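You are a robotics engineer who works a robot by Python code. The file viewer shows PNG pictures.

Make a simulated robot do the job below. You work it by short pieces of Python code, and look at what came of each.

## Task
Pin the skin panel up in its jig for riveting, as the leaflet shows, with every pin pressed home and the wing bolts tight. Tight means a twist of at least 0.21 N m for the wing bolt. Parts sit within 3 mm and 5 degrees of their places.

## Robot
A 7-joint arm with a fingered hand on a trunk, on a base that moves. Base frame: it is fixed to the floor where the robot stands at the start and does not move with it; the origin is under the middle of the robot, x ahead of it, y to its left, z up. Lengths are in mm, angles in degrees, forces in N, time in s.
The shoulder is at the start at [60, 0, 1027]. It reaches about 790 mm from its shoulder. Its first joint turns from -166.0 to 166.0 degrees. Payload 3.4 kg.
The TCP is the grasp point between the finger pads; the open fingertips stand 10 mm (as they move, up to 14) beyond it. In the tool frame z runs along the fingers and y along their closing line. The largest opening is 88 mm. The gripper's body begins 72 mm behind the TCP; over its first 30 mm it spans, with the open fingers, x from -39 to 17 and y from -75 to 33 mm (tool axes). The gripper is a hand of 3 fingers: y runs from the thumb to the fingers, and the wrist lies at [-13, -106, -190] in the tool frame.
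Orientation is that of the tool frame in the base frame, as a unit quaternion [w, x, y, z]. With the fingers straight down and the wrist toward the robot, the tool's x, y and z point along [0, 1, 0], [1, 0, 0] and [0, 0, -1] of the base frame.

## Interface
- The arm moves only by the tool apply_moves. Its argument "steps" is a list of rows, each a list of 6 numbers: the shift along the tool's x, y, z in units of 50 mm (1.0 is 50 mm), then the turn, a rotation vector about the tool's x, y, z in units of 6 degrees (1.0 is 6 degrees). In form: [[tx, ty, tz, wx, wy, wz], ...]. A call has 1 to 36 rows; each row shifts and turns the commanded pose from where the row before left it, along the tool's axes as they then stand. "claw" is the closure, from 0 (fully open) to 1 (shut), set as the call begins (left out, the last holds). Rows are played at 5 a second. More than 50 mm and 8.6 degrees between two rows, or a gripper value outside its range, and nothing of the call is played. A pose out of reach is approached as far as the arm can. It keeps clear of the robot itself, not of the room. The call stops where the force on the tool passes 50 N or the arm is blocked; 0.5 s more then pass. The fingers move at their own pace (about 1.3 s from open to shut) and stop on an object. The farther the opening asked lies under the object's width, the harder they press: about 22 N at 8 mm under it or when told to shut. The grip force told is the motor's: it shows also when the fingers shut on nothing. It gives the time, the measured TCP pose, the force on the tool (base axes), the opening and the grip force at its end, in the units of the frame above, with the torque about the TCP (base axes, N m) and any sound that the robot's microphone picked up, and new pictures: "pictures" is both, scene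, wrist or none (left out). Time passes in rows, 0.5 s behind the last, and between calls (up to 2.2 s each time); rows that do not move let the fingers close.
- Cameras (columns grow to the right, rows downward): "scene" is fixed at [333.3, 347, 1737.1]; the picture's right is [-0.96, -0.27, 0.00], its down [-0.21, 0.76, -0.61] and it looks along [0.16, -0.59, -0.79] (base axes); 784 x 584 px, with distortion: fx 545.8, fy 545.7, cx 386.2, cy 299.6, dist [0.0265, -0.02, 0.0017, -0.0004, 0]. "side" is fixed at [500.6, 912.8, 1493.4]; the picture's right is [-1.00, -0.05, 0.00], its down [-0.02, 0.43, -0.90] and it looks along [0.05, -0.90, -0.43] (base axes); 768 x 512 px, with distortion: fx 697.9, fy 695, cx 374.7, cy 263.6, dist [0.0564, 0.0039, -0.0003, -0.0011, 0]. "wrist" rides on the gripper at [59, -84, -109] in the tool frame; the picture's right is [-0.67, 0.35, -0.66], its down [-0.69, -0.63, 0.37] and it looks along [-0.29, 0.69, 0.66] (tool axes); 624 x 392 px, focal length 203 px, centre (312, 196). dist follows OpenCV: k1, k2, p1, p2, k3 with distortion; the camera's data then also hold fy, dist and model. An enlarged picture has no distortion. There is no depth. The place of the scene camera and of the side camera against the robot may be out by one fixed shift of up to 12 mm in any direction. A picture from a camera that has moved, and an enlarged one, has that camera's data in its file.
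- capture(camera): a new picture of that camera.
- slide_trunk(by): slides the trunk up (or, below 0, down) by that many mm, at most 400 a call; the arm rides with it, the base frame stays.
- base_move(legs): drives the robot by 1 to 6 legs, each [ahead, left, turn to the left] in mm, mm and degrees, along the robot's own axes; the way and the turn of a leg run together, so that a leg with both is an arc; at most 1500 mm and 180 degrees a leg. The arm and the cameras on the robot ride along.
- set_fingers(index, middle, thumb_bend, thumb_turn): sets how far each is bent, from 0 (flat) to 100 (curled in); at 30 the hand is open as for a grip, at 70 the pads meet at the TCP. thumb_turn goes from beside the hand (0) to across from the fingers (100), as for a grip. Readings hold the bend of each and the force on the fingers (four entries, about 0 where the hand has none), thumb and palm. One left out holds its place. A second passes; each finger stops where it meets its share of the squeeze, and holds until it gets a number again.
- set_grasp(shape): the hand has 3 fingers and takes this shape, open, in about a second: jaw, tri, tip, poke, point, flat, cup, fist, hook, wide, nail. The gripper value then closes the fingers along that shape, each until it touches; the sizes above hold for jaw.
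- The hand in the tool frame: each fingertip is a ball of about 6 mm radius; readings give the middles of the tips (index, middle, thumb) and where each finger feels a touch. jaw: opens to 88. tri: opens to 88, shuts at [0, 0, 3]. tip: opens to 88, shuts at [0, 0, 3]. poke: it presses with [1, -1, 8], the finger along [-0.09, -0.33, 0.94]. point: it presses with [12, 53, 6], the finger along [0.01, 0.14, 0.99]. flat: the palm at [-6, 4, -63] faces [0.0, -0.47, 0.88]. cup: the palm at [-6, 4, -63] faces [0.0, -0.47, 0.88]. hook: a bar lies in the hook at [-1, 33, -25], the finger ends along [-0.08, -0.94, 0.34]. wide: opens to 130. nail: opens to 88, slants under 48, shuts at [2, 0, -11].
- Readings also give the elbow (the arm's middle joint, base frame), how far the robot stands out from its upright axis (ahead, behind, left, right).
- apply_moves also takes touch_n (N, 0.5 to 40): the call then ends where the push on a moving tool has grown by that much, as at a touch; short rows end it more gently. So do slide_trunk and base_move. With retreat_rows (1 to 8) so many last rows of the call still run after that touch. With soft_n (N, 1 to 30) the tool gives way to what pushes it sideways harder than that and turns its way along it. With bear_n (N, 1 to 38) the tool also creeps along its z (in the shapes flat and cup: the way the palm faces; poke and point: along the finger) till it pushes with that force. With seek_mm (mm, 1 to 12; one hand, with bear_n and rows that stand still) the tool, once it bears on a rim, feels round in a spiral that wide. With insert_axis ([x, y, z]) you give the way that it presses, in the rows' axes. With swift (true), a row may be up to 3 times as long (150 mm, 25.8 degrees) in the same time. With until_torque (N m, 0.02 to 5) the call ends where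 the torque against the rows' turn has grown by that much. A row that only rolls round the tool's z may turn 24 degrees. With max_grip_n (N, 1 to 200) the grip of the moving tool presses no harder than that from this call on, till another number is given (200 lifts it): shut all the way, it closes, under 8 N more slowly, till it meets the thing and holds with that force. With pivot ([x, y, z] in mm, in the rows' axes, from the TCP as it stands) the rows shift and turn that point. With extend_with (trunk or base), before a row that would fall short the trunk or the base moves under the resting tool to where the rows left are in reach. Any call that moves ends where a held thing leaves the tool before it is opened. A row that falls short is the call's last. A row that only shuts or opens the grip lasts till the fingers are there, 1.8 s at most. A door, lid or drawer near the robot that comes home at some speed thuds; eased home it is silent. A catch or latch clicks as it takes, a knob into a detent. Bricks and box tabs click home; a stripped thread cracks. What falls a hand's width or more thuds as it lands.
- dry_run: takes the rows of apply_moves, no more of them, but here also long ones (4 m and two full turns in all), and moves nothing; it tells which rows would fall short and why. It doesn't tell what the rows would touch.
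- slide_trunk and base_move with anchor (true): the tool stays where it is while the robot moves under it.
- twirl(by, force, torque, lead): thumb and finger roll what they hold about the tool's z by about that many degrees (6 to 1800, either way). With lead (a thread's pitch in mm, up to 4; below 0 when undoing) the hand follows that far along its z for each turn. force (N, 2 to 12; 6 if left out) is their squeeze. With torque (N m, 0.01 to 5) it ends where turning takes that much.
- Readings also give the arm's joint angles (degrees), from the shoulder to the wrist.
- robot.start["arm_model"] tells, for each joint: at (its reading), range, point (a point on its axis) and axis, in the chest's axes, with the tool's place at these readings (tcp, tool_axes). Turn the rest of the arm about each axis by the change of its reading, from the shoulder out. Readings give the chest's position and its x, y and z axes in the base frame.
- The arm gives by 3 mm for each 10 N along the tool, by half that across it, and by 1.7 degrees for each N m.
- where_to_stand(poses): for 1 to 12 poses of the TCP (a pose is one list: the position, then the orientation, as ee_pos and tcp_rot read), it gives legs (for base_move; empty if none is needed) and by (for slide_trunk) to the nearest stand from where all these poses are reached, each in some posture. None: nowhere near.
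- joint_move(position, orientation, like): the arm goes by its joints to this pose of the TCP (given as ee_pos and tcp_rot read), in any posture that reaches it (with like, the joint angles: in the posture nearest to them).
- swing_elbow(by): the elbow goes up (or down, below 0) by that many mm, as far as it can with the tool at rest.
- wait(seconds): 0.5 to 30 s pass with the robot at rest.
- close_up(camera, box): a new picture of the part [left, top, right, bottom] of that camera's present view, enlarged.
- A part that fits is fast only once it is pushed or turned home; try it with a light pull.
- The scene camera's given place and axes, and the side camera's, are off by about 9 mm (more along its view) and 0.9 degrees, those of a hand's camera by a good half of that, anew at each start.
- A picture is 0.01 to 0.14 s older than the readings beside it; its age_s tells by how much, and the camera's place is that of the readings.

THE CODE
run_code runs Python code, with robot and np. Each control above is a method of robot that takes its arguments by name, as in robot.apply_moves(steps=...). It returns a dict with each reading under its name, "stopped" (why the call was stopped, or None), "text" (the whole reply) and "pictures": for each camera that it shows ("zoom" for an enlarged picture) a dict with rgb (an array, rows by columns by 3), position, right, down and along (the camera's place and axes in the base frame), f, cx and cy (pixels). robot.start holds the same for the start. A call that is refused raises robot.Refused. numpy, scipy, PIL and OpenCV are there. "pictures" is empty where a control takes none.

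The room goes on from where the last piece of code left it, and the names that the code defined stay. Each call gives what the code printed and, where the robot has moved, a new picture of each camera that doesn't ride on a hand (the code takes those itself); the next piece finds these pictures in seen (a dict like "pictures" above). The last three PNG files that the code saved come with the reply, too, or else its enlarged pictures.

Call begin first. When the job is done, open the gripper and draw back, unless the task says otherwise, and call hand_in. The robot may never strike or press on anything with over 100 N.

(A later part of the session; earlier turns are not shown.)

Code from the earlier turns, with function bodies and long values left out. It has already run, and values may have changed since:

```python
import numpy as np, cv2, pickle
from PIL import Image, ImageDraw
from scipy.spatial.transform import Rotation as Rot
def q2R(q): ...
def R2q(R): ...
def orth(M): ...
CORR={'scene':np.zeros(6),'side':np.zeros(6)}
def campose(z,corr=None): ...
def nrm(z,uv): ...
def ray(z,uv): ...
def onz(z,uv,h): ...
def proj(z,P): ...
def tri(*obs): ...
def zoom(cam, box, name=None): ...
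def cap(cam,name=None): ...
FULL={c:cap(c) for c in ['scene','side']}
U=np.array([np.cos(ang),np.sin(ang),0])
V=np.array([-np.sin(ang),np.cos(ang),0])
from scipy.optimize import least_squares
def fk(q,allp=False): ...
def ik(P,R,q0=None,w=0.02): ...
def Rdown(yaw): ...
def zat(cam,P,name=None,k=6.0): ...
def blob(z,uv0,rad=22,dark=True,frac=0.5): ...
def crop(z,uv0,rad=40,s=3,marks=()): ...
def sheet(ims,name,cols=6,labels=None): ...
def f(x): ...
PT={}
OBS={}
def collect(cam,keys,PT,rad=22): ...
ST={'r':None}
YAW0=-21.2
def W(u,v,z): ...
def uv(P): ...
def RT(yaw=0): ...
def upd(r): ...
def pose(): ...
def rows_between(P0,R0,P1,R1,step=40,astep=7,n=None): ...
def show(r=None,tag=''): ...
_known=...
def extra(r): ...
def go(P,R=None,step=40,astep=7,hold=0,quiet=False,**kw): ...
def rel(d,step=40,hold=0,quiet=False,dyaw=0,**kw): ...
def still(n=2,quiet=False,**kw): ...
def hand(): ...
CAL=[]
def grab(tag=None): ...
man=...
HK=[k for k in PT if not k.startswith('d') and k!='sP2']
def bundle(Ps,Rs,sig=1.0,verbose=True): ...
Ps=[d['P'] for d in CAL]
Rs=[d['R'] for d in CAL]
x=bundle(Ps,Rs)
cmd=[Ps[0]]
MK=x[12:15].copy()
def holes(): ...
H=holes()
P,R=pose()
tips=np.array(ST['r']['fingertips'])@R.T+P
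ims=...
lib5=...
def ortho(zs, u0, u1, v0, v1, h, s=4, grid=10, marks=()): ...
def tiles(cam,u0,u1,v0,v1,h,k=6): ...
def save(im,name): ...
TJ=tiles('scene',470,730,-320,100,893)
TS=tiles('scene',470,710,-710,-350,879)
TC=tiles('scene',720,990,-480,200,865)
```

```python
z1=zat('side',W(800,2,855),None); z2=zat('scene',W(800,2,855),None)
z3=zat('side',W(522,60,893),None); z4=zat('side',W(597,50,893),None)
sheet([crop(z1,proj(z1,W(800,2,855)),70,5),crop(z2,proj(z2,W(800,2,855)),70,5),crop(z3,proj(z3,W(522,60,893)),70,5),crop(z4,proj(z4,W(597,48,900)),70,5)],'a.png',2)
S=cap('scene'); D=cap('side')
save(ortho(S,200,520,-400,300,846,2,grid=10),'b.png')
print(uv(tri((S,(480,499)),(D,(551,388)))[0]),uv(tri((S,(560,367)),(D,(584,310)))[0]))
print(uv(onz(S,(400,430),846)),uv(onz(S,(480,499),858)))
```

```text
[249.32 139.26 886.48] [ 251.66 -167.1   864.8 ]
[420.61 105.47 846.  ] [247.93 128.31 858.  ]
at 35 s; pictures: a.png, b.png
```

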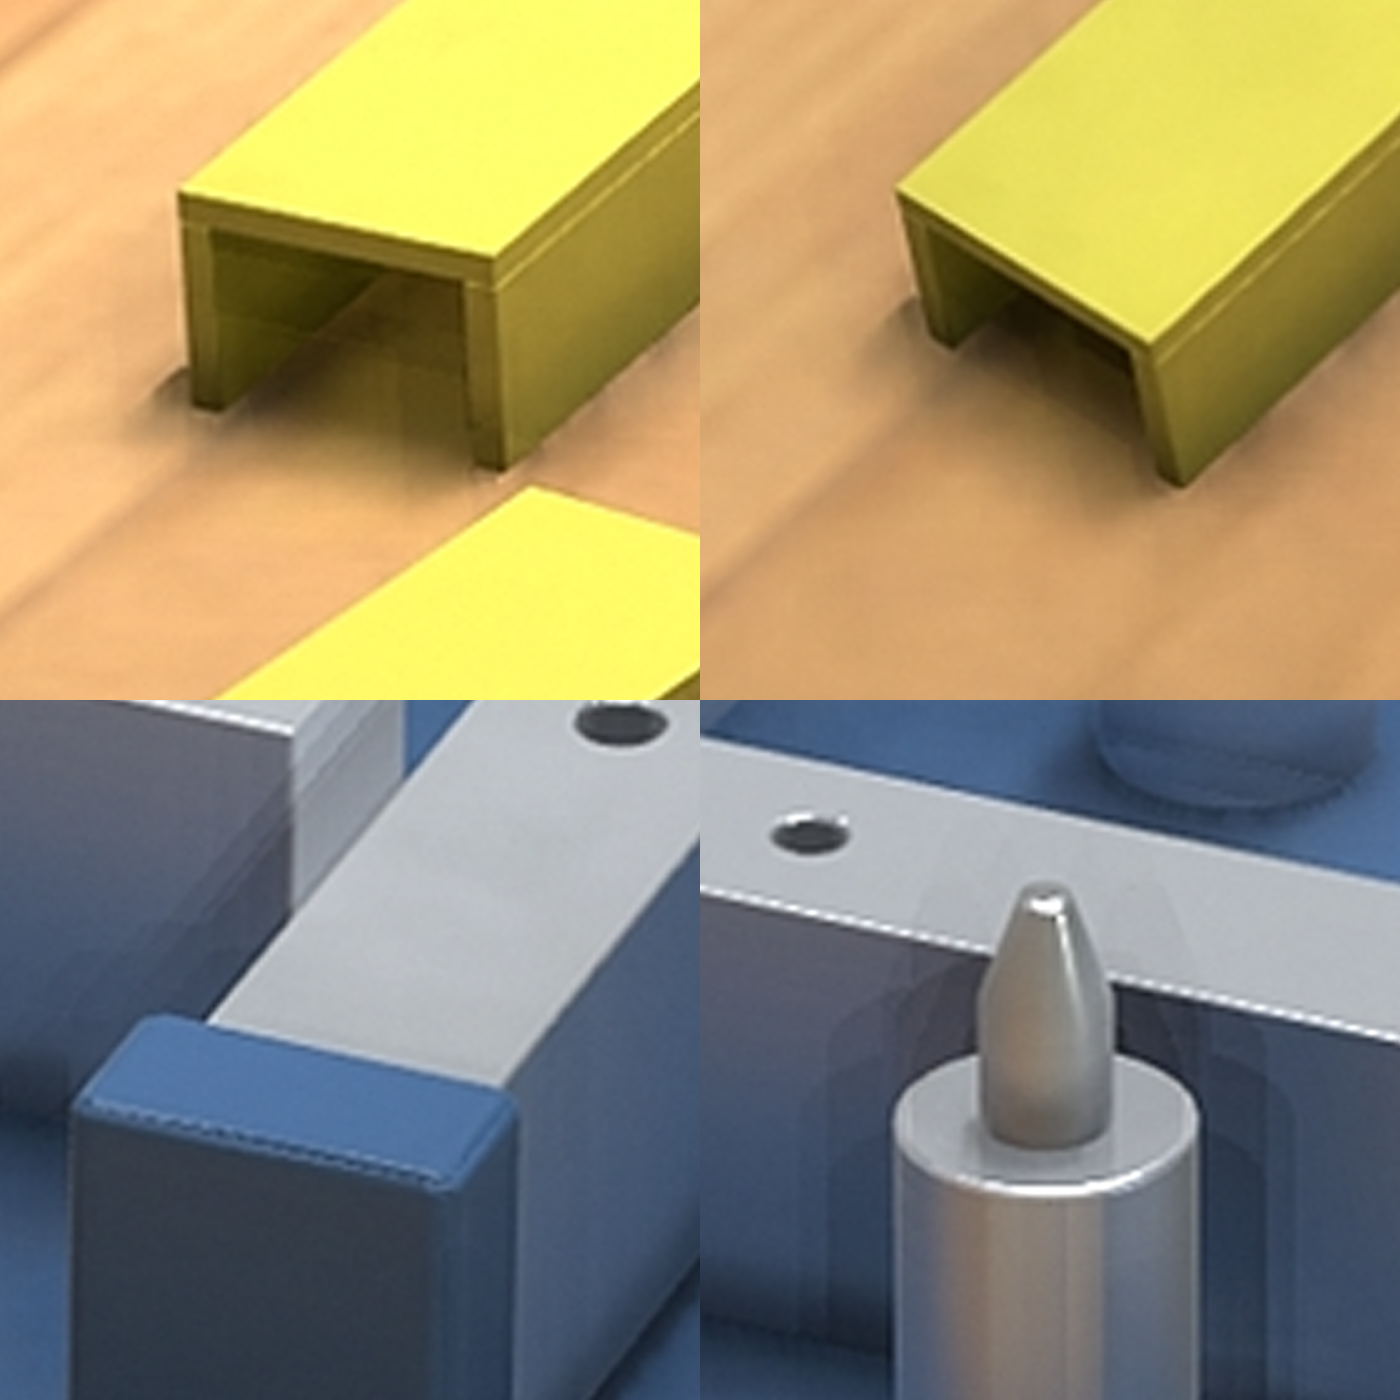

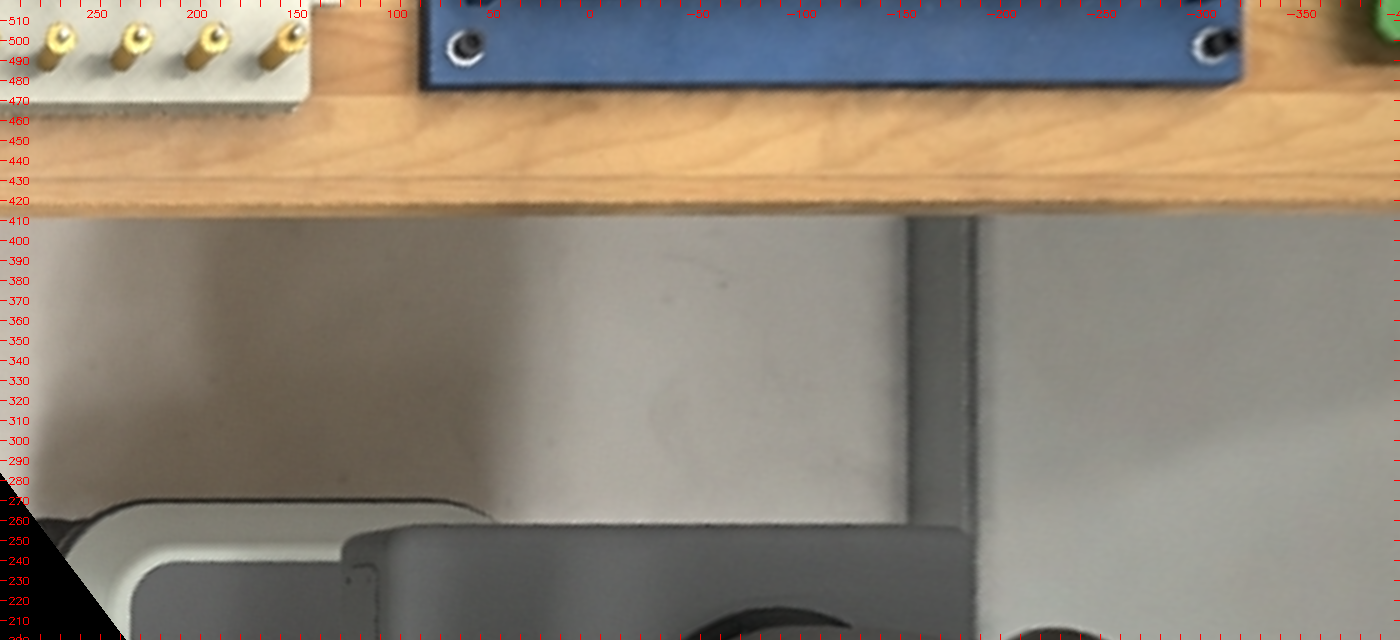

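```python
def uncrop(z,P0,q,rad,s): return (np.array(q,float)-(s-1)/2)/s-rad+proj(z,P0)
P0=W(800,2,855)
for a,b in [((180,191),(197,187)),((495,255),(450,345)),((505,470),(484,489)),((192,407),(232,337)),((222,410),(252,349)),((475,465),(463,476))]:
    X,e=tri((z1,uncrop(z1,P0,a,70,5)),(z2,uncrop(z2,P0,b,70,5))); print(uv(X),np.round(e,2))
print(ik(np.array([957.5-212,0,856-1026]),Rdown(1.3)))
r=upd(robot.base_move(legs=[[130,70,0]])); show(); print(uv(r['chest position']),r['robot x, y, heading'])
```

```text
[812.18   2.68 864.78] [0.04 0.04]
[788.06   2.67 865.13] [0.02 0.02]
[788.43   2.27 848.76] [0.09 0.09]
[812.2    2.79 848.57] [0.08 0.08]
[809.88   2.94 848.98] [0.04 0.04]
[790.66   2.2  848.56] [0.2 0.2]
(array([ 0.73, 80.42, -5.27, 14.19,  7.86, 48.08, -4.41]), np.float64(3.7148250220946823))
 t=37 uvz [ 605.2    6.6 1229.4] yaw 0.1 lean(u,v) 0.1 0.2 F [ 0.6 -0.3  0.4] M [-0.06  0.01 -0.02] w 87.6 g 0.0 
[ 212.73   -8.12 1026.  ] [197.6, -84.1, -20.9]
at 37 s; pictures: scene, side
```

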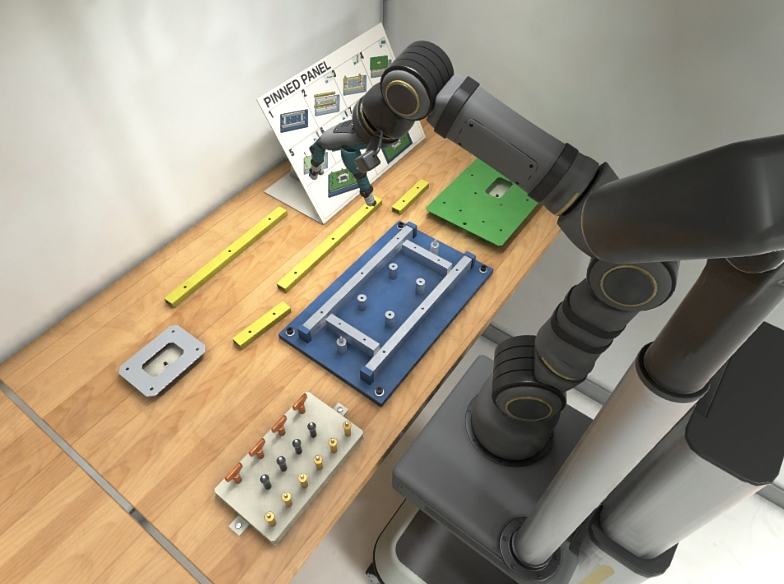

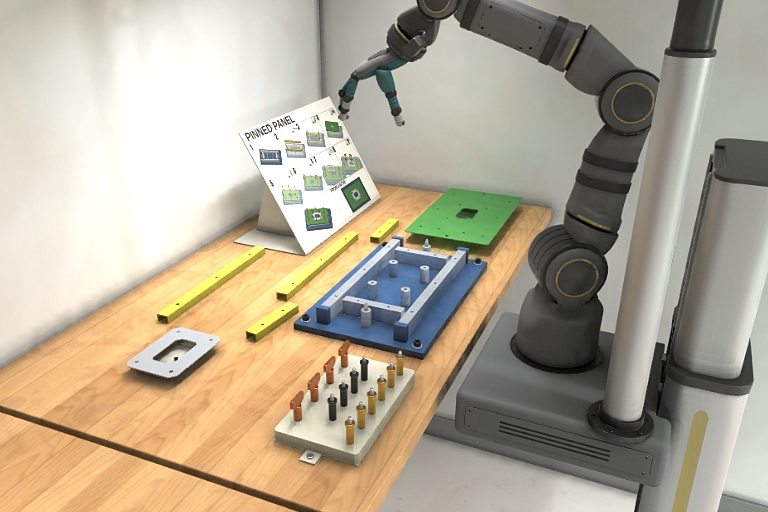

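```python
def dry(P,R):
    P0,R0=pose(); r=robot.dry_run(steps=rows_between(P0,R0,P,R)); print(r['text'])
dry(W(957.5,-2.4,860),RT(1.3))
S=cap('scene'); save(ortho(S,330,480,-250,250,848.7,3,grid=10),'b.png')
```

```text
would fall short: row 13 (row 13: the arm is stretched; short by 8.0 mm and 0.0 degrees; no clear posture reaches the last pose from here; it does with the base 100.0 mm ahead and 0.0 to the left; it does with the tool turned by [13.0, -27.0, 0.0] degrees about the base axes; with extend_with the robot looks for a place from which the rows are in reach)
fingertips at the last pose, as now bent (base frame): [[940.0, -362.0, 859.0], [936.0, -375.0, 858.0], [845.0, -333.0, 860.0]]
at 37 s; pictures: scene, side, b.png
```

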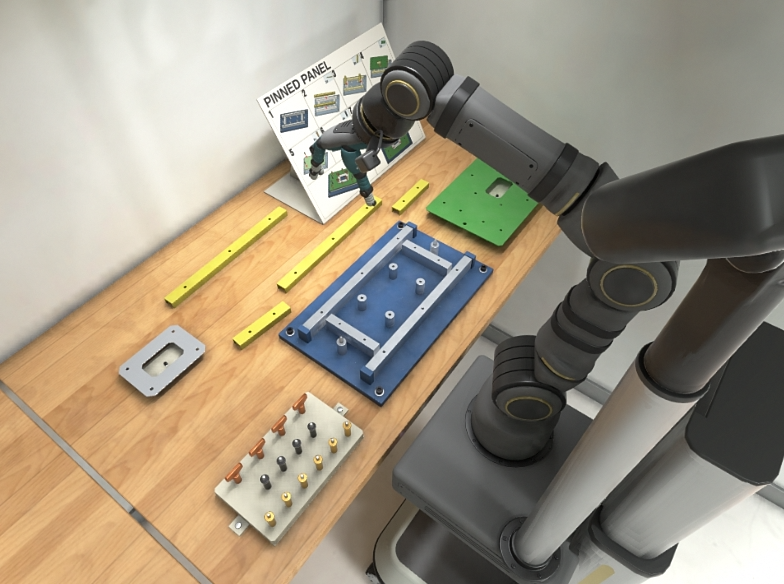

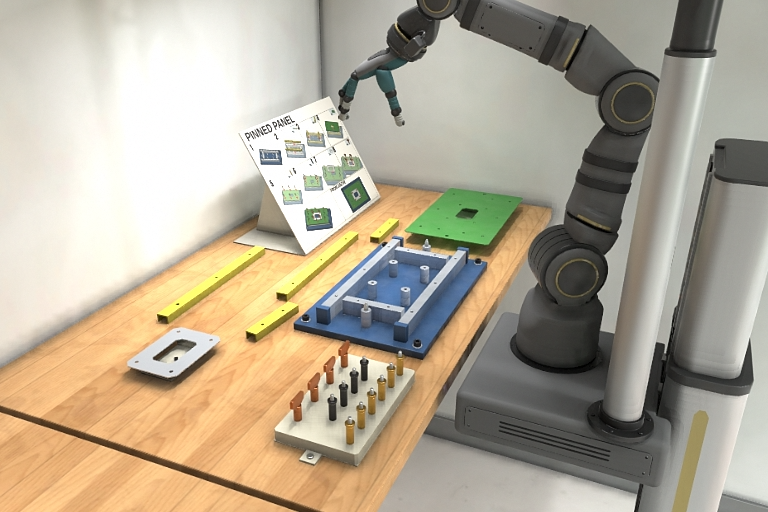

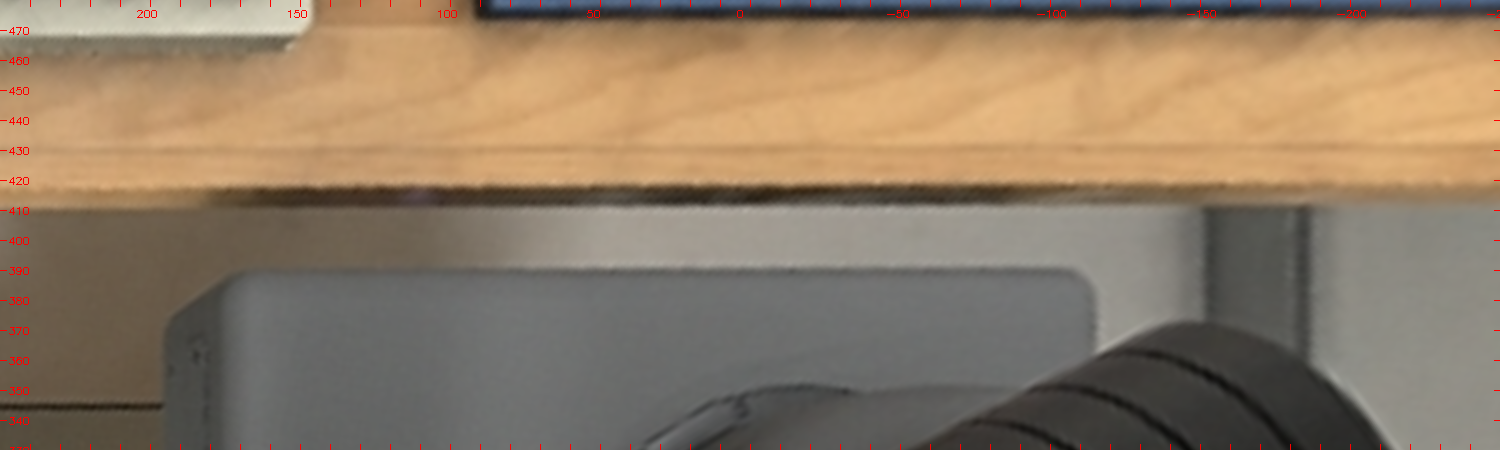

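```python
r=upd(robot.base_move(legs=[[13,0,0]])); show(); print(uv(r['chest position']),r['robot x, y, heading'])
dry(W(957.5,-2.4,860),RT(1.3))
dry(W(957.5,-2.4,890),RT(1.3))
go(W(850,0,1000),RT(1.3),claw=0.42)
go(W(955,-2.4,895),RT(1.3),hold=2); hand()
def mk_check(name=None):
    P,R=pose(); X=P+R@MK; zs=[zat(c,X) for c in ['scene','side']]
    if name: sheet([crop(z,proj(z,X),30,6,[proj(z,X)]) for z in zs],name,2)
    return zs
mk_check('a.png')
P,R=pose(); zat('scene',P,'b.png'); zat('side',P,'c.png');
```

```text
t=37 uvz [ 619.5    5.8 1229. ] yaw 0.1 lean(u,v) 0.3 -0.0 F [ 0.2 -0.5 -0.6] M [-0.04  0.04  0.01] w 87.6 g 0.0 
[ 226.48   -8.15 1026.6 ] [205.2, -88.1, -21.3]
every row is in reach
fingertips at the last pose, as now bent (base frame): [[938.0, -359.0, 858.0], [934.0, -372.0, 857.0], [843.0, -330.0, 860.0]]
every row is in reach
fingertips at the last pose, as now bent (base frame): [[938.0, -359.0, 888.0], [934.0, -372.0, 887.0], [843.0, -330.0, 889.0]]
 t=40 uvz [846.9  -0.  999. ] yaw 1.2 lean(u,v) -0.0 0.2 F [0.3 0.3 0.2] M [0.02 0.02 0.  ] w 51.4 g 0.1 
    joints allow a turn about the tool's z of: [80.0, -70.0]
 t=41 uvz [955.4  -2.5 896.2] yaw 1.2 lean(u,v) -0.0 -0.3 F [0.1 0.  0.7] M [0.01 0.01 0.02] w 51.4 g 0.1 
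    mean force: [0.91, -0.14, 0.41] | joints allow a turn about the tool's z of: [20.0, -10.0]
shape jaw bend [47.0, 47.0, 47.0, 100.0] ff [0.0, 0.0, 0.0, 0.0, 0.1, 0.1] tips [[5.2, 31.2, 4.4], [-9.5, 30.9, 3.1], [-0.7, -32.6, 2.3]] q [-4.9, 67.3, -19.3, 32.2, 23.1, 45.4, -8.9]
at 41 s; pictures: scene, side, a.png, b.png, c.png
```

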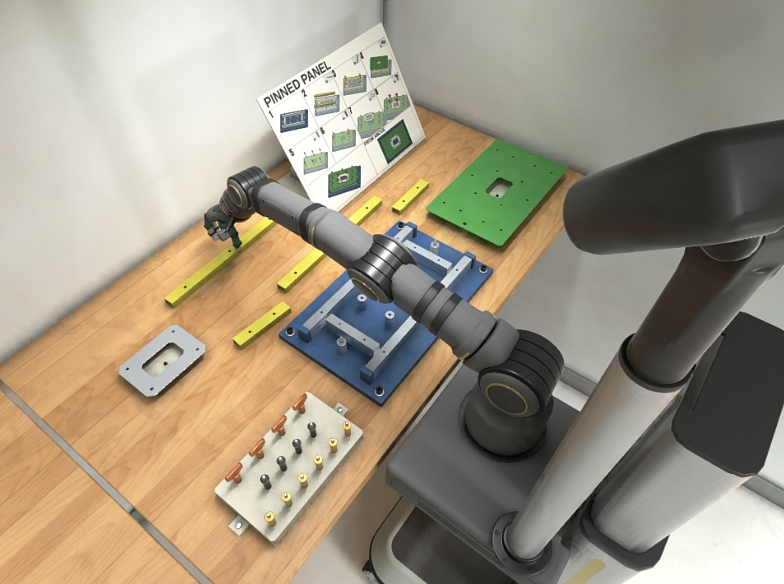

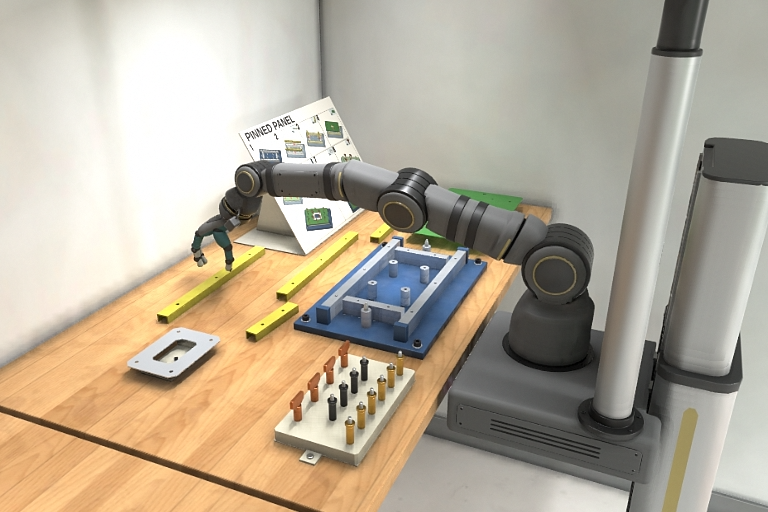

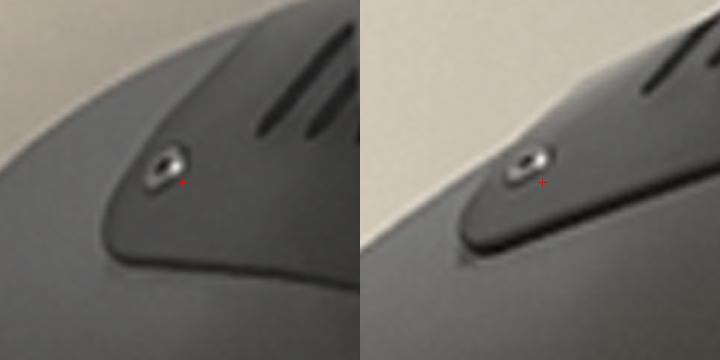

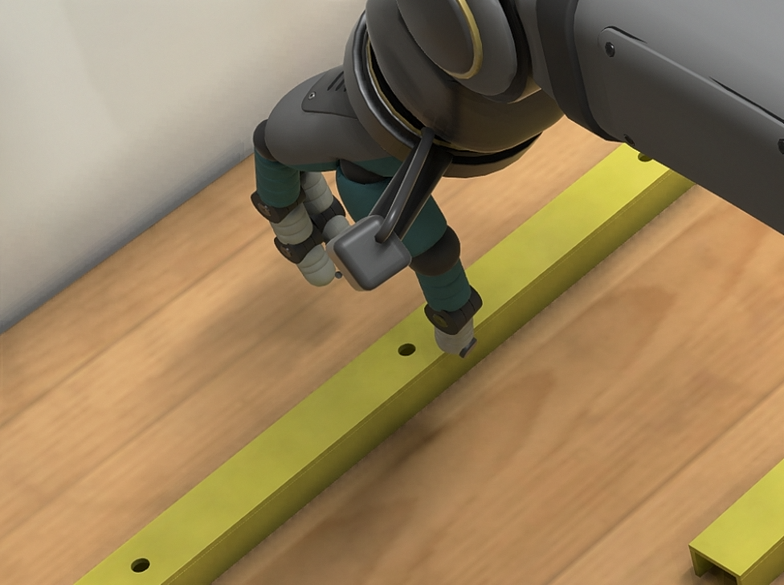

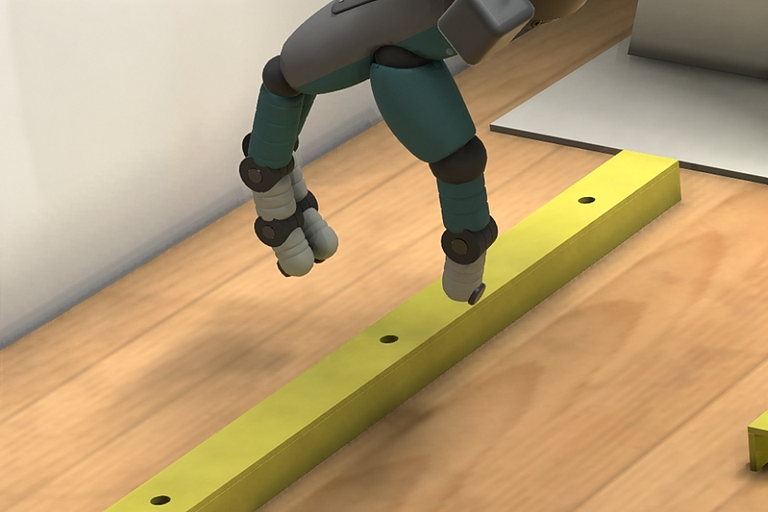

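```python
rel([0,0,-28],step=14)
r=rel([0,0,-16],step=1.5,touch_n=2.5); hand()
P,R=pose(); zat('side',P,'c.png');
```

```text
t=42 uvz [955.7  -1.4 868.1] yaw 1.2 lean(u,v) 0.0 -0.2 F [ 0.   0.2 -0.7] M [ 0.02 -0.02 -0.02] w 51.4 g 0.1 
    joints allow a turn about the tool's z of: [30.0, -10.0]
 t=44 uvz [957.8  -2.3 860.3] yaw 1.1 lean(u,v) 0.0 -0.2 F [ 0.2 -0.5  1.1] M [-0.04 -0.01 -0.04] w 50.8 g 0.1 STOP:stopped in row 8: the force on the tool changed by as much as was asked; the commanded pose now lies on the row's line, as far along as the tool got
    touch: [-, [-5.6, 31.2, 10.4], [2.4, -36.3, 10.1]] | joints allow a turn about the tool's z of: [30.0, -10.0] | stopped in row 8: the force on the tool changed by as much as was asked; the commanded pose now lies on the row's line, as far along as the tool got
shape jaw bend [47.0, 47.0, 47.0, 100.0] ff [0.0, 1.0, 0.0, 0.0, 0.5, 0.0] tips [[4.8, 31.0, 3.0], [-9.4, 32.1, 3.1], [-0.7, -32.6, 2.3]] q [-5.0, 70.2, -18.4, 33.8, 23.3, 40.8, -9.5]
at 44 s; pictures: scene, side, c.png
```

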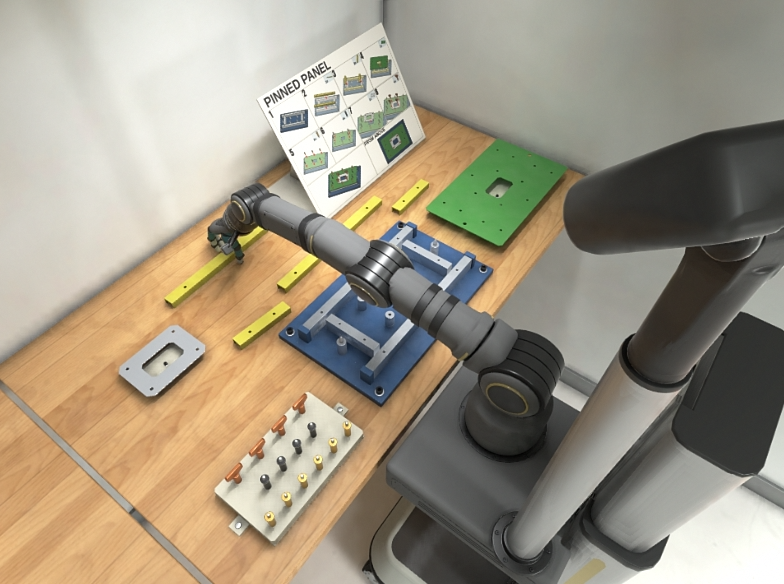

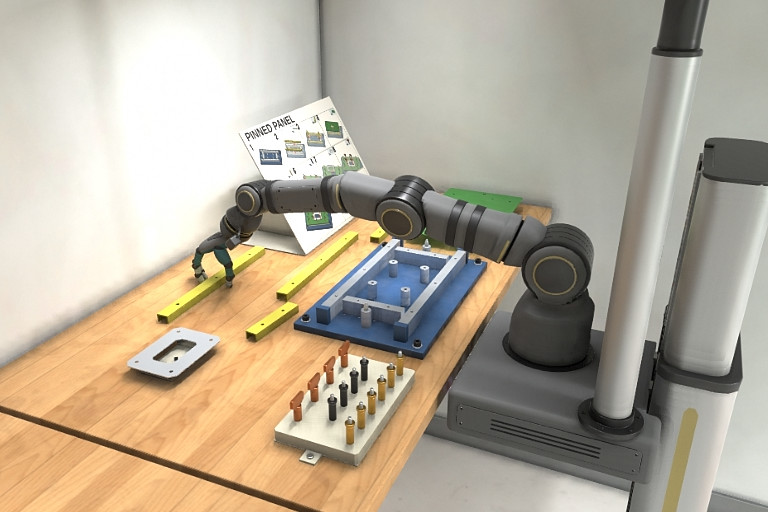

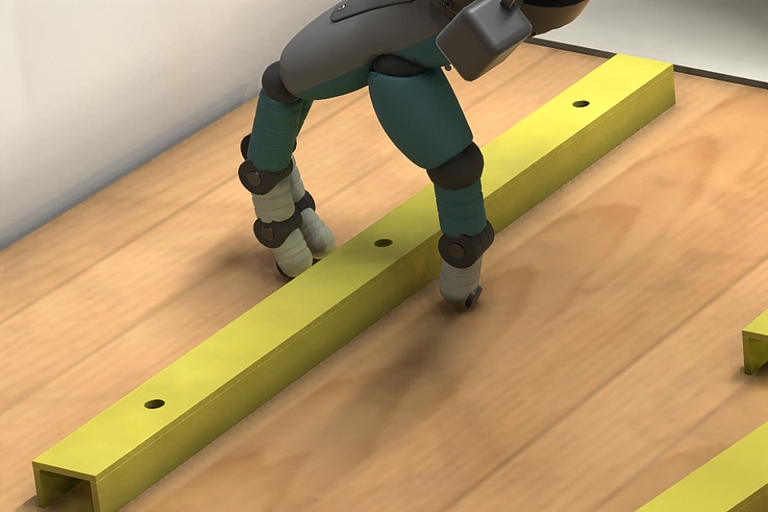

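```python
def shift_cams(d):
    for c in ['scene','side']:
        F=FULL[c]; R=orth(np.stack([F['right'],F['down'],F['along']],1)); CORR[c]=CORR[c]+np.r_[R.T@d,0,0,0]
shift_cams(np.array([0,0,1.3])); MK=MK+[0,0,-1.3]
H=holes(); print(uv(H['F2']),uv(H['f2']))
rel([-1.5,0,1.5])
still(8,claw=1.0,max_grip_n=18); hand()
rel([-3,0,20],step=6,hold=2); hand()
P,R=pose(); zat('side',P,'c.png',4);
```

```text
[ 672.87 -107.49  893.86] [957.47  -2.41 866.32]
 t=45 uvz [954.7   0.3 861.9] yaw 1.1 lean(u,v) -0.1 -0.1 F [0.4 0.3 0.2] M [ 0.01 -0.02 -0.02] w 52.1 g 0.1 
    joints allow a turn about the tool's z of: [30.0, -10.0]
 t=48 uvz [955.2  -1.8 860.6] yaw 1.1 lean(u,v) -0.1 -0.1 F [ 1.4 -0.6  0.3] M [ 0.01 -0.01 -0.03] w 16.9 g 18.6 
    mean force: [0.01, 0.0, 0.16] | touch: [[5.6, 10.2, 4.4], [-9.9, 10.7, 2.9], [0.0, -13.8, 1.5]] | joints allow a turn about the tool's z of: [30.0, -10.0]
shape jaw bend [63.0, 63.0, 59.0, 100.0] ff [12.6, 5.3, 0.0, 0.0, 18.1, 0.0] tips [[5.7, 13.2, 4.1], [-10.1, 14.2, 2.7], [-0.2, -18.1, 2.6]] q [-5.2, 69.1, -18.2, 35.6, 23.4, 40.2, -9.9]
 t=50 uvz [951.   -1.1 880.6] yaw 1.1 lean(u,v) -0.1 -0.1 F [-0.1 -0.9 -0.4] M [-0.02 -0.02  0.01] w 16.4 g 17.8 
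    mean force: [-0.08, -0.09, -1.45] | touch: [[6.8, 9.5, 3.1], [-10.1, 10.0, 3.5], [-0.5, -13.8, 2.0]] | joints allow a turn about the tool's z of: [30.0, -20.0]
shape jaw bend [64.0, 63.0, 59.0, 100.0] ff [12.4, 5.5, 0.1, 0.1, 18.0, 0.0] tips [[5.7, 13.2, 4.1], [-9.0, 14.0, 2.6], [-0.2, -18.1, 2.6]] q [-5.7, 65.4, -18.3, 38.5, 23.0, 41.1, -10.2]
at 50 s; pictures: scene, side, c.png
```

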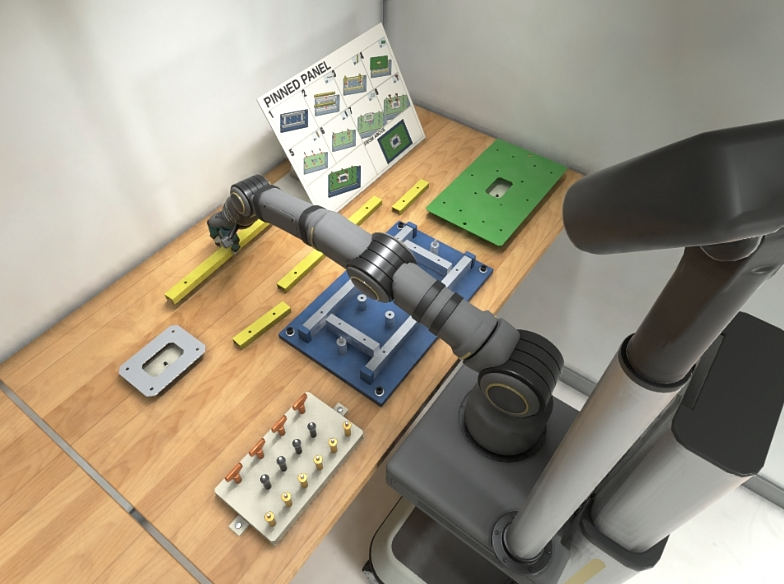

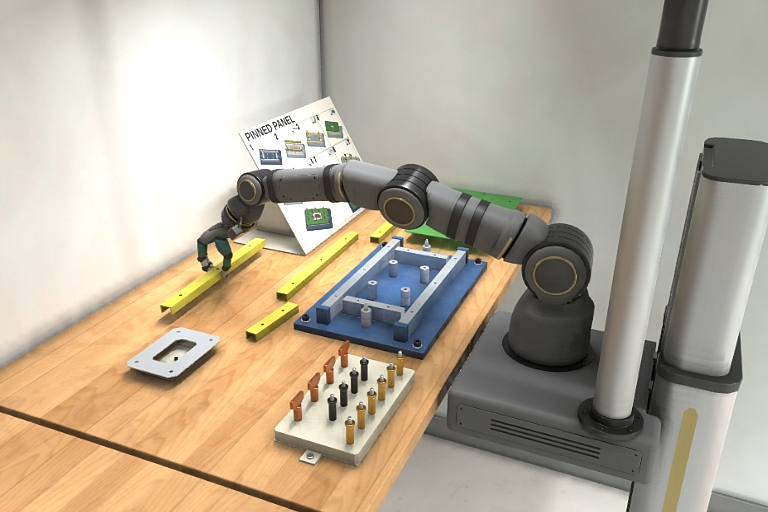

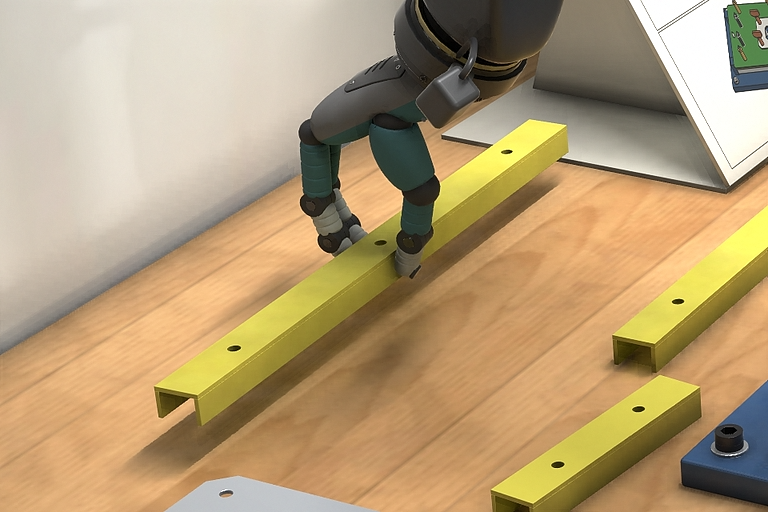

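```python
go(W(920,30,920),RT(1.1),step=15)
go(W(810,30,965),RT(0),step=25)
r=upd(robot.base_move(legs=[[-146,-85,0]])); show(); print(uv(r['chest position']),r['robot x, y, heading'])
go(W(674,-107,925),RT(0),step=15,hold=2); hand()
P,R=pose(); zat('side',P,'c.png',3.5); zat('scene',P,'b.png',3);
```

```text
t=51 uvz [920.4  31.3 921.1] yaw 1.1 lean(u,v) 0.0 -0.2 F [ 0.2  0.6 -2. ] M [ 0.02  0.02 -0.03] w 16.7 g 17.9 
    touch: [[5.9, 11.0, 4.0], [-8.3, 9.4, 3.1], [1.0, -14.3, 1.7]] | joints allow a turn about the tool's z of: [50.0, -40.0]
 t=53 uvz [808.9  26.5 963.2] yaw 0.2 lean(u,v) 0.0 0.3 F [ 0.1  0.3 -1.4] M [-0.01  0.03 -0.02] w 16.7 g 18.0 
    touch: [[5.9, 10.3, 3.6], [-7.8, 10.0, 2.7], [1.5, -14.1, 2.3]] | joints allow a turn about the tool's z of: [100.0, -100.0]
 t=55 uvz [665.5 -55.3 962.8] yaw 0.4 lean(u,v) -0.0 0.2 F [-0.1  0.4 -1.5] M [ 0.01 -0.02 -0.01] w 16.7 g 17.8 
    touch: [[6.3, 10.2, 4.2], [-9.5, 8.7, 3.9], [1.2, -13.4, 2.0]]
[  81.03  -92.77 1025.5 ] [39.3, -120.6, -20.7]
 t=56 uvz [ 672.3 -104.9  924.1] yaw -0.1 lean(u,v) -0.1 0.1 F [ 0.8  0.1 -1.6] M [-0.04 -0.04  0.01] w 16.7 g 17.7 
    mean force: [-0.22, -0.03, -1.61] | touch: [[5.9, 10.3, 4.2], [-9.5, 9.8, 3.1], [1.3, -14.6, 2.3]] | joints allow a turn about the tool's z of: [110.0, -90.0]
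shape jaw bend [63.0, 63.0, 59.0, 100.0] ff [12.7, 5.3, 0.0, 0.0, 18.0, 0.0] tips [[5.7, 13.2, 4.1], [-9.0, 14.0, 2.6], [0.9, -18.1, 1.3]] q [-9.6, 26.5, -16.6, 95.7, 23.2, 23.1, -20.9]
at 56 s; pictures: scene, side, c.png, b.png
```

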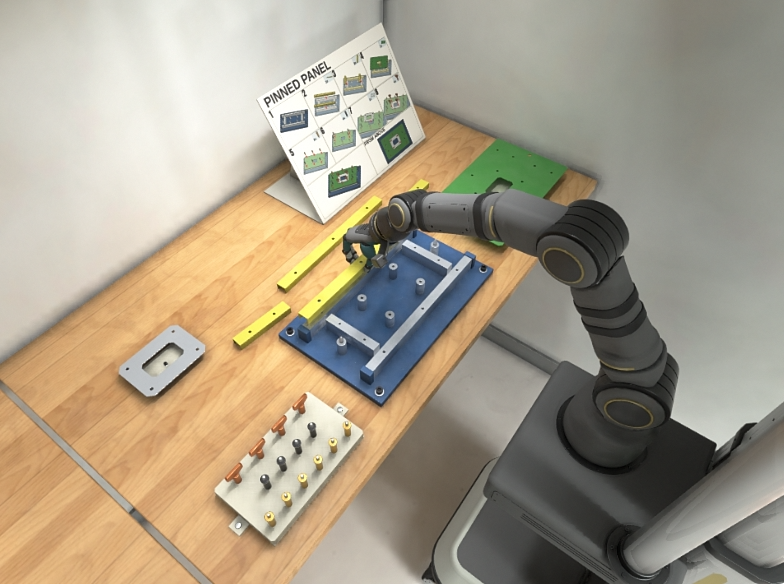

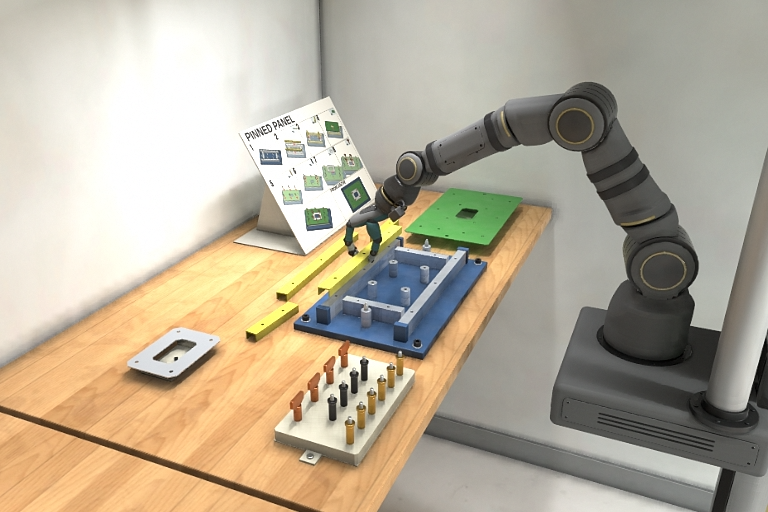

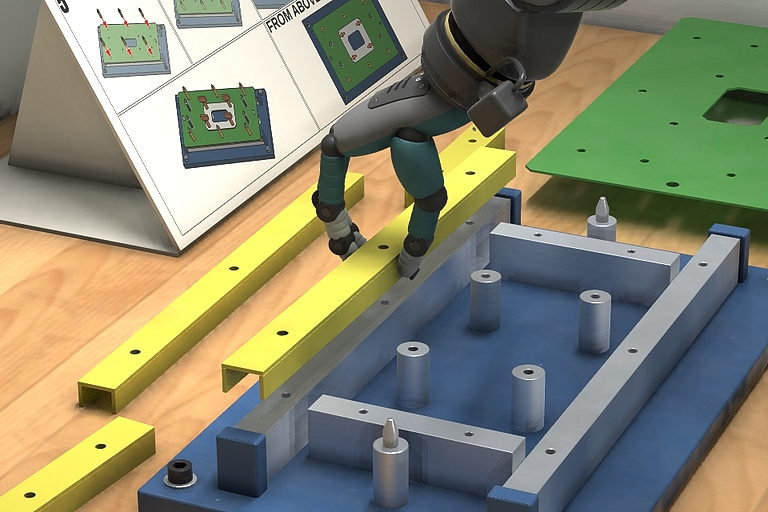

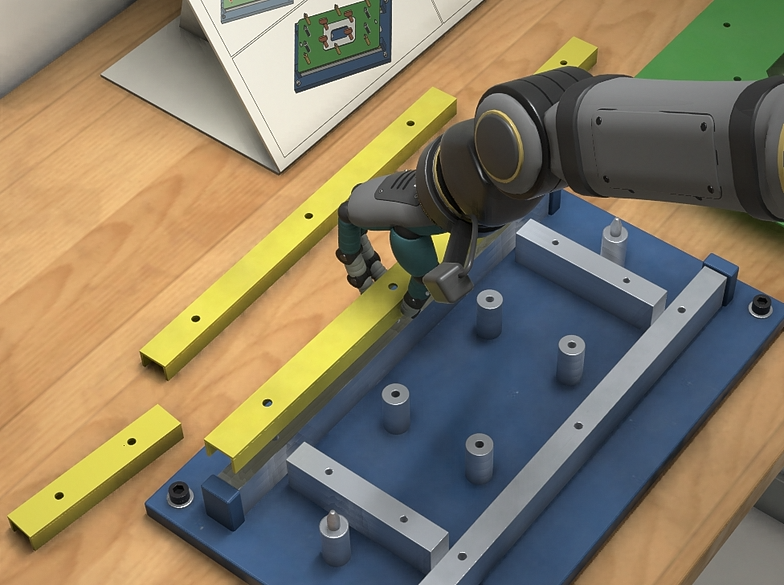

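```python
lib6=r'''
def blob2(z,uv0,rad=16,frac=0.4,minarea=20):
    x0,y0=int(round(uv0[0])),int(round(uv0[1])); xa,ya=max(x0-rad,0),max(y0-rad,0)
    p=cv2.GaussianBlur(z['rgb'][ya:y0+rad+1,xa:x0+rad+1].astype(np.float32),(0,0),0.7)
    bg=np.median(p.reshape(-1,3),0); d=np.linalg.norm(p-bg,axis=2)
    s=4; d=cv2.resize(d,None,fx=s,fy=s,interpolation=cv2.INTER_LINEAR)
    th=max(frac*np.percentile(d,96),18)
    n,lab,st,cen=cv2.connectedComponentsWithStats((d>th).astype(np.uint8)); best=None
    for i in range(1,n):
        if st[i,4]<minarea*s*s: continue
        if st[i,0]==0 or st[i,1]==0 or st[i,0]+st[i,2]>=d.shape[1] or st[i,1]+st[i,3]>=d.shape[0]: continue
        dd=np.hypot((cen[i,0]+.5)/s-.5+xa-uv0[0],(cen[i,1]+.5)/s-.5+ya-uv0[1])
        if best is None or dd<best[0]: best=(dd,i)
    if best is None: return None,0
    m=(lab==best[1]).astype(np.uint8); hull=cv2.convexHull(cv2.findNonZero(m)); m2=np.zeros_like(m); cv2.fillConvexPoly(m2,hull,1)
    ys,xs=np.nonzero(m2)
    return np.array([(xs.mean()+.5)/s-.5+xa,(ys.mean()+.5)/s-.5+ya]),len(xs)/s/s
BUV=np.stack([U,V,[0,0,1.]],1)
def TR(x): return BUV@Rot.from_euler('xyz',x[3:6],degrees=True).as_matrix(), BUV@np.array(x[:3],float)
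def mpts(x,m): R,t=TR(x); return np.array(m,float)@R.T+t
def getz(cam,X,zs,margin=35):
    for zz in zs:
        if zz['cam']!=cam: continue
        q=proj(zz,X); Hh,Ww=zz['rgb'].shape[:2]
        if margin<q[0]<Ww-margin and margin<q[1]<Hh-margin: return zz
    z=zat(cam,X); zs.append(z); return z
def fitpart(x0,model,use,prior=(20,20,20,3,3,5),name=None,rad=24,zs=None,dia=6,extra_obs=(),verbose=True):
    # x=(u,v,z,rot about u, rot about v, yaw)
    x0=np.array(x0,float); zs=[] if zs is None else zs; x=x0.copy()
    for it in range(2):
        obs=[]; ims=[]; lab=[]
        for cam,idx in use.items():
            for i in idx:
                X=mpts(x,model[i]); z=getz(cam,X,zs); q=proj(z,X)
                b,a=blob2(z,q,rad if it==0 else int(dia*2.7))
                if b is not None:
                    b2,a2=blob2(z,b,int(dia*2.7))
                    if b2 is not None: b,a=b2,a2
                    R_,p_=campose(z); d=X-p_; dep=d@R_[:,2]; ea=np.pi*(dia/2)**2*abs(d[2])*z['f']**2/dep**3
                    ok=0.6<a/ea<1.5
                else: ok=False
                if ok: obs.append((z,b,model[i]))
                ims.append(crop(z,q,24,3,[b] if ok else [])); lab.append('%s%d'%(cam[:2],i))
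        obs+=list(extra_obs)
        def f(x): return np.r_[np.concatenate([(proj(z,mpts(x,m))-b)/0.3 for z,b,m in obs]) if obs else [],(x-x0)/prior]
        s=least_squares(f,x,loss='soft_l1',f_scale=2); x=s.x
    res=s.fun[:2*len(obs)]*0.3
    if name: sheet(ims,name,8,lab)
    if verbose: print('fit',x.round(2),'n',len(obs),'of',len(ims),'maxres %.2f'%(np.abs(res).max() if len(res) else -1))
    return x,zs
def overlay(z,x,lines,c,rad=70,s=5):
    q0=proj(z,c); im=crop(z,q0,rad,s)
    for l in lines:
        q=(proj(z,mpts(x,l) if x is not None else l)-q0+rad)*s+(s-1)/2
        cv2.polylines(im,[np.round(q*16).astype(np.int32)],False,(255,0,0),1,cv2.LINE_AA,4)
    return im
LONG=np.array([[0,125,0],[0,0,0],[0,-125,0.]])
def chan_lines(L):
    return [np.array([[12,L,0],[-12,L,0],[-12,L,-16],[-9.6,L,-16],[-9.6,L,-2.4],[9.6,L,-2.4],[9.6,L,-16],[12,L,-16],[12,L,0],[12,-L,0],[-12,-L,0],[-12,L,0]]),np.array([[-12,L,-16],[-12,-L,-16],[-12,-L,0]])]
'''
open('lib6.py','w').write(lib6); exec(lib6)
P,R=pose(); p=uv(P)
x,zs=fitpart([p[0]-1,p[1]-1,p[2]+5.5,0,0,0],LONG,{'side':[0,1,2],'scene':[0,1]},name='a.png')
e1=mpts(x,[0,170,-8]); e2=mpts(x,[0,-170,-8])
sheet([overlay(getz('side',e1,zs,70),x,chan_lines(170),e1),overlay(getz('scene',e1,zs,70),x,chan_lines(170),e1),overlay(getz('side',e2,zs,70),x,chan_lines(170),e2)],'b.png',3)
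```

```text
fit [ 672.23 -105.12  930.18    0.96    0.     -0.08] n 5 of 5 maxres 0.31
at 56 s; pictures: a.png
```

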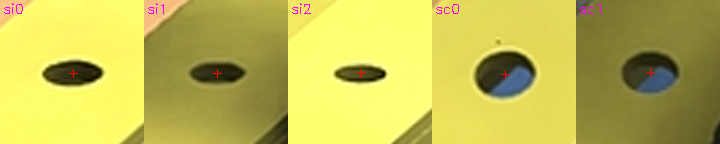

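View /workdir/runs/start0/b.png

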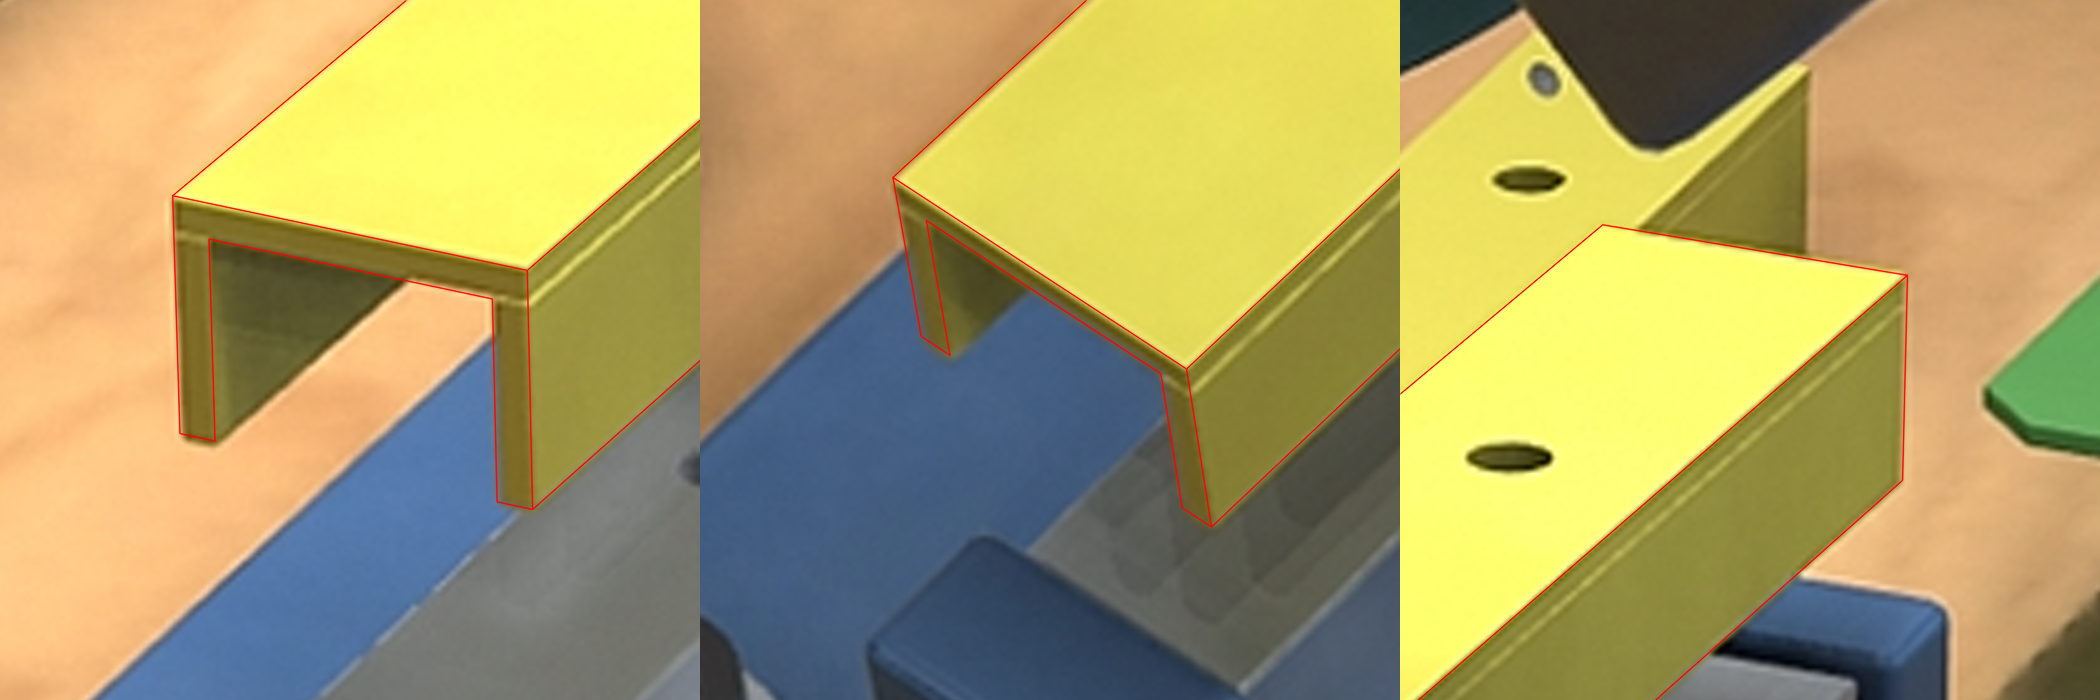

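```python
JM={'F1':(75,125,0),'F2':(75,0,0),'F3':(75,-125,0),'N1':(-75,125,0),'N2':(-75,0,0),'N3':(-75,-125,0),'A1':(30,125,0),'A2':(-30,125,0),'B1':(30,-125,0),'B2':(-30,-125,0),'P1':(34,52,2.5),'P2':(-34,52,2.5),'P3':(34,-52,2.5),'P4':(-34,-52,2.5)}
def f(x): return np.concatenate([proj(OBS[c][k][0],mpts(x,JM[k]))-OBS[c][k][1] for c in OBS for k in JM])
s=least_squares(f,[597.6,-107.4,894,0,0,0]); JX=s.x; print(JX,np.abs(s.fun).max(),s.fun.std())
lib7=r'''
def jig(du,dv,dz,yaw=0,ru=0,rv=0):
    p=uv(mpts(JX,[du,dv,dz])); R=Rot.from_euler('xyz',JX[3:],degrees=True)*Rot.from_euler('xyz',[ru,rv,yaw],degrees=True)
    return np.r_[p,R.as_euler('xyz',degrees=True)]
def injig(x):
    Rj,tj=TR(JX); R,t=TR(x); return np.r_[Rj.T@(t-tj),Rot.from_matrix(Rj.T@R).as_euler('xyz',degrees=True)]
def movepart(x,xt,step=10,astep=3,hold=1,**kw):
    R0,t0=TR(x); R1,t1=TR(xt); P,R=pose(); dR=R1@R0.T
    return go(t1+dR@(P-t0),dR@R,step=step,astep=astep,hold=hold,**kw)
def show(r=None,tag=''):
    r=r or ST['r']; P=np.array(r['ee_pos']); R=q2R(r['tcp_rot'])
    yaw=np.degrees(np.arctan2(R[1,1],R[0,1]))-YAW0; zt=uv(R[:,2])
    mf=r.get('mean force')
    print(tag,'t=%.0f'%r['clock'],'uvz',uv(P).round(1),'yaw %.1f'%yaw,'lean %.1f %.1f'%(np.degrees(zt[0]),np.degrees(zt[1])),'F',uv(mf if mf is not None else r['ft_force']).round(1),'(mean)' if mf is not None else '','M',uv(r['moment']).round(2),'w',r['grip_width'],'g',r['grasp_force'],'STOP:'+str(r['stopped'])[:150] if r['stopped'] else '')
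    ex=extra(r)
    if ex: print('   ',ex)
_known=_known+('mean force','joints allow','touch:','stopped in row')
'''
open('lib7.py','w').write(lib7); exec(lib7)
print(injig(x))
xt=jig(75,0,20.5)
for i in range(2):
    movepart(x,xt); x,zs=fitpart(xt,LONG,{'side':[0,1,2],'scene':[0,1]},name='a.png',prior=(5,5,5,2,0.5,2)); print(injig(x))
```

```text
[ 597.5  -107.25  894.19    0.04   -0.1     0.16] 0.8622833414754609 0.32045071645704254
[74.8   1.95 35.86  0.92  0.1  -0.24]
 t=58 uvz [ 673.1 -108.4  909.6] yaw 0.3 lean 0.0 -1.0 F [-0.3 -0.2 -0.9]  M [-0.    0.01 -0.01] w 16.7 g 17.8 
fit [ 673.1  -108.47  914.95   -0.19   -0.1     0.26] n 5 of 5 maxres 0.44
[75.63 -1.42 20.63 -0.23  0.    0.1 ]
 t=58 uvz [ 673.4 -107.8  909.6] yaw 0.3 lean 0.0 -1.0 F [ 0.4  0.1 -1.3]  M [ 0.02 -0.    0.04] w 16.7 g 17.6 
fit [ 672.88 -107.18  915.17   -0.13   -0.1     0.2 ] n 5 of 5 maxres 0.31
[75.42 -0.13 20.86 -0.17  0.    0.04]
at 58 s; pictures: scene, side, a.png
```

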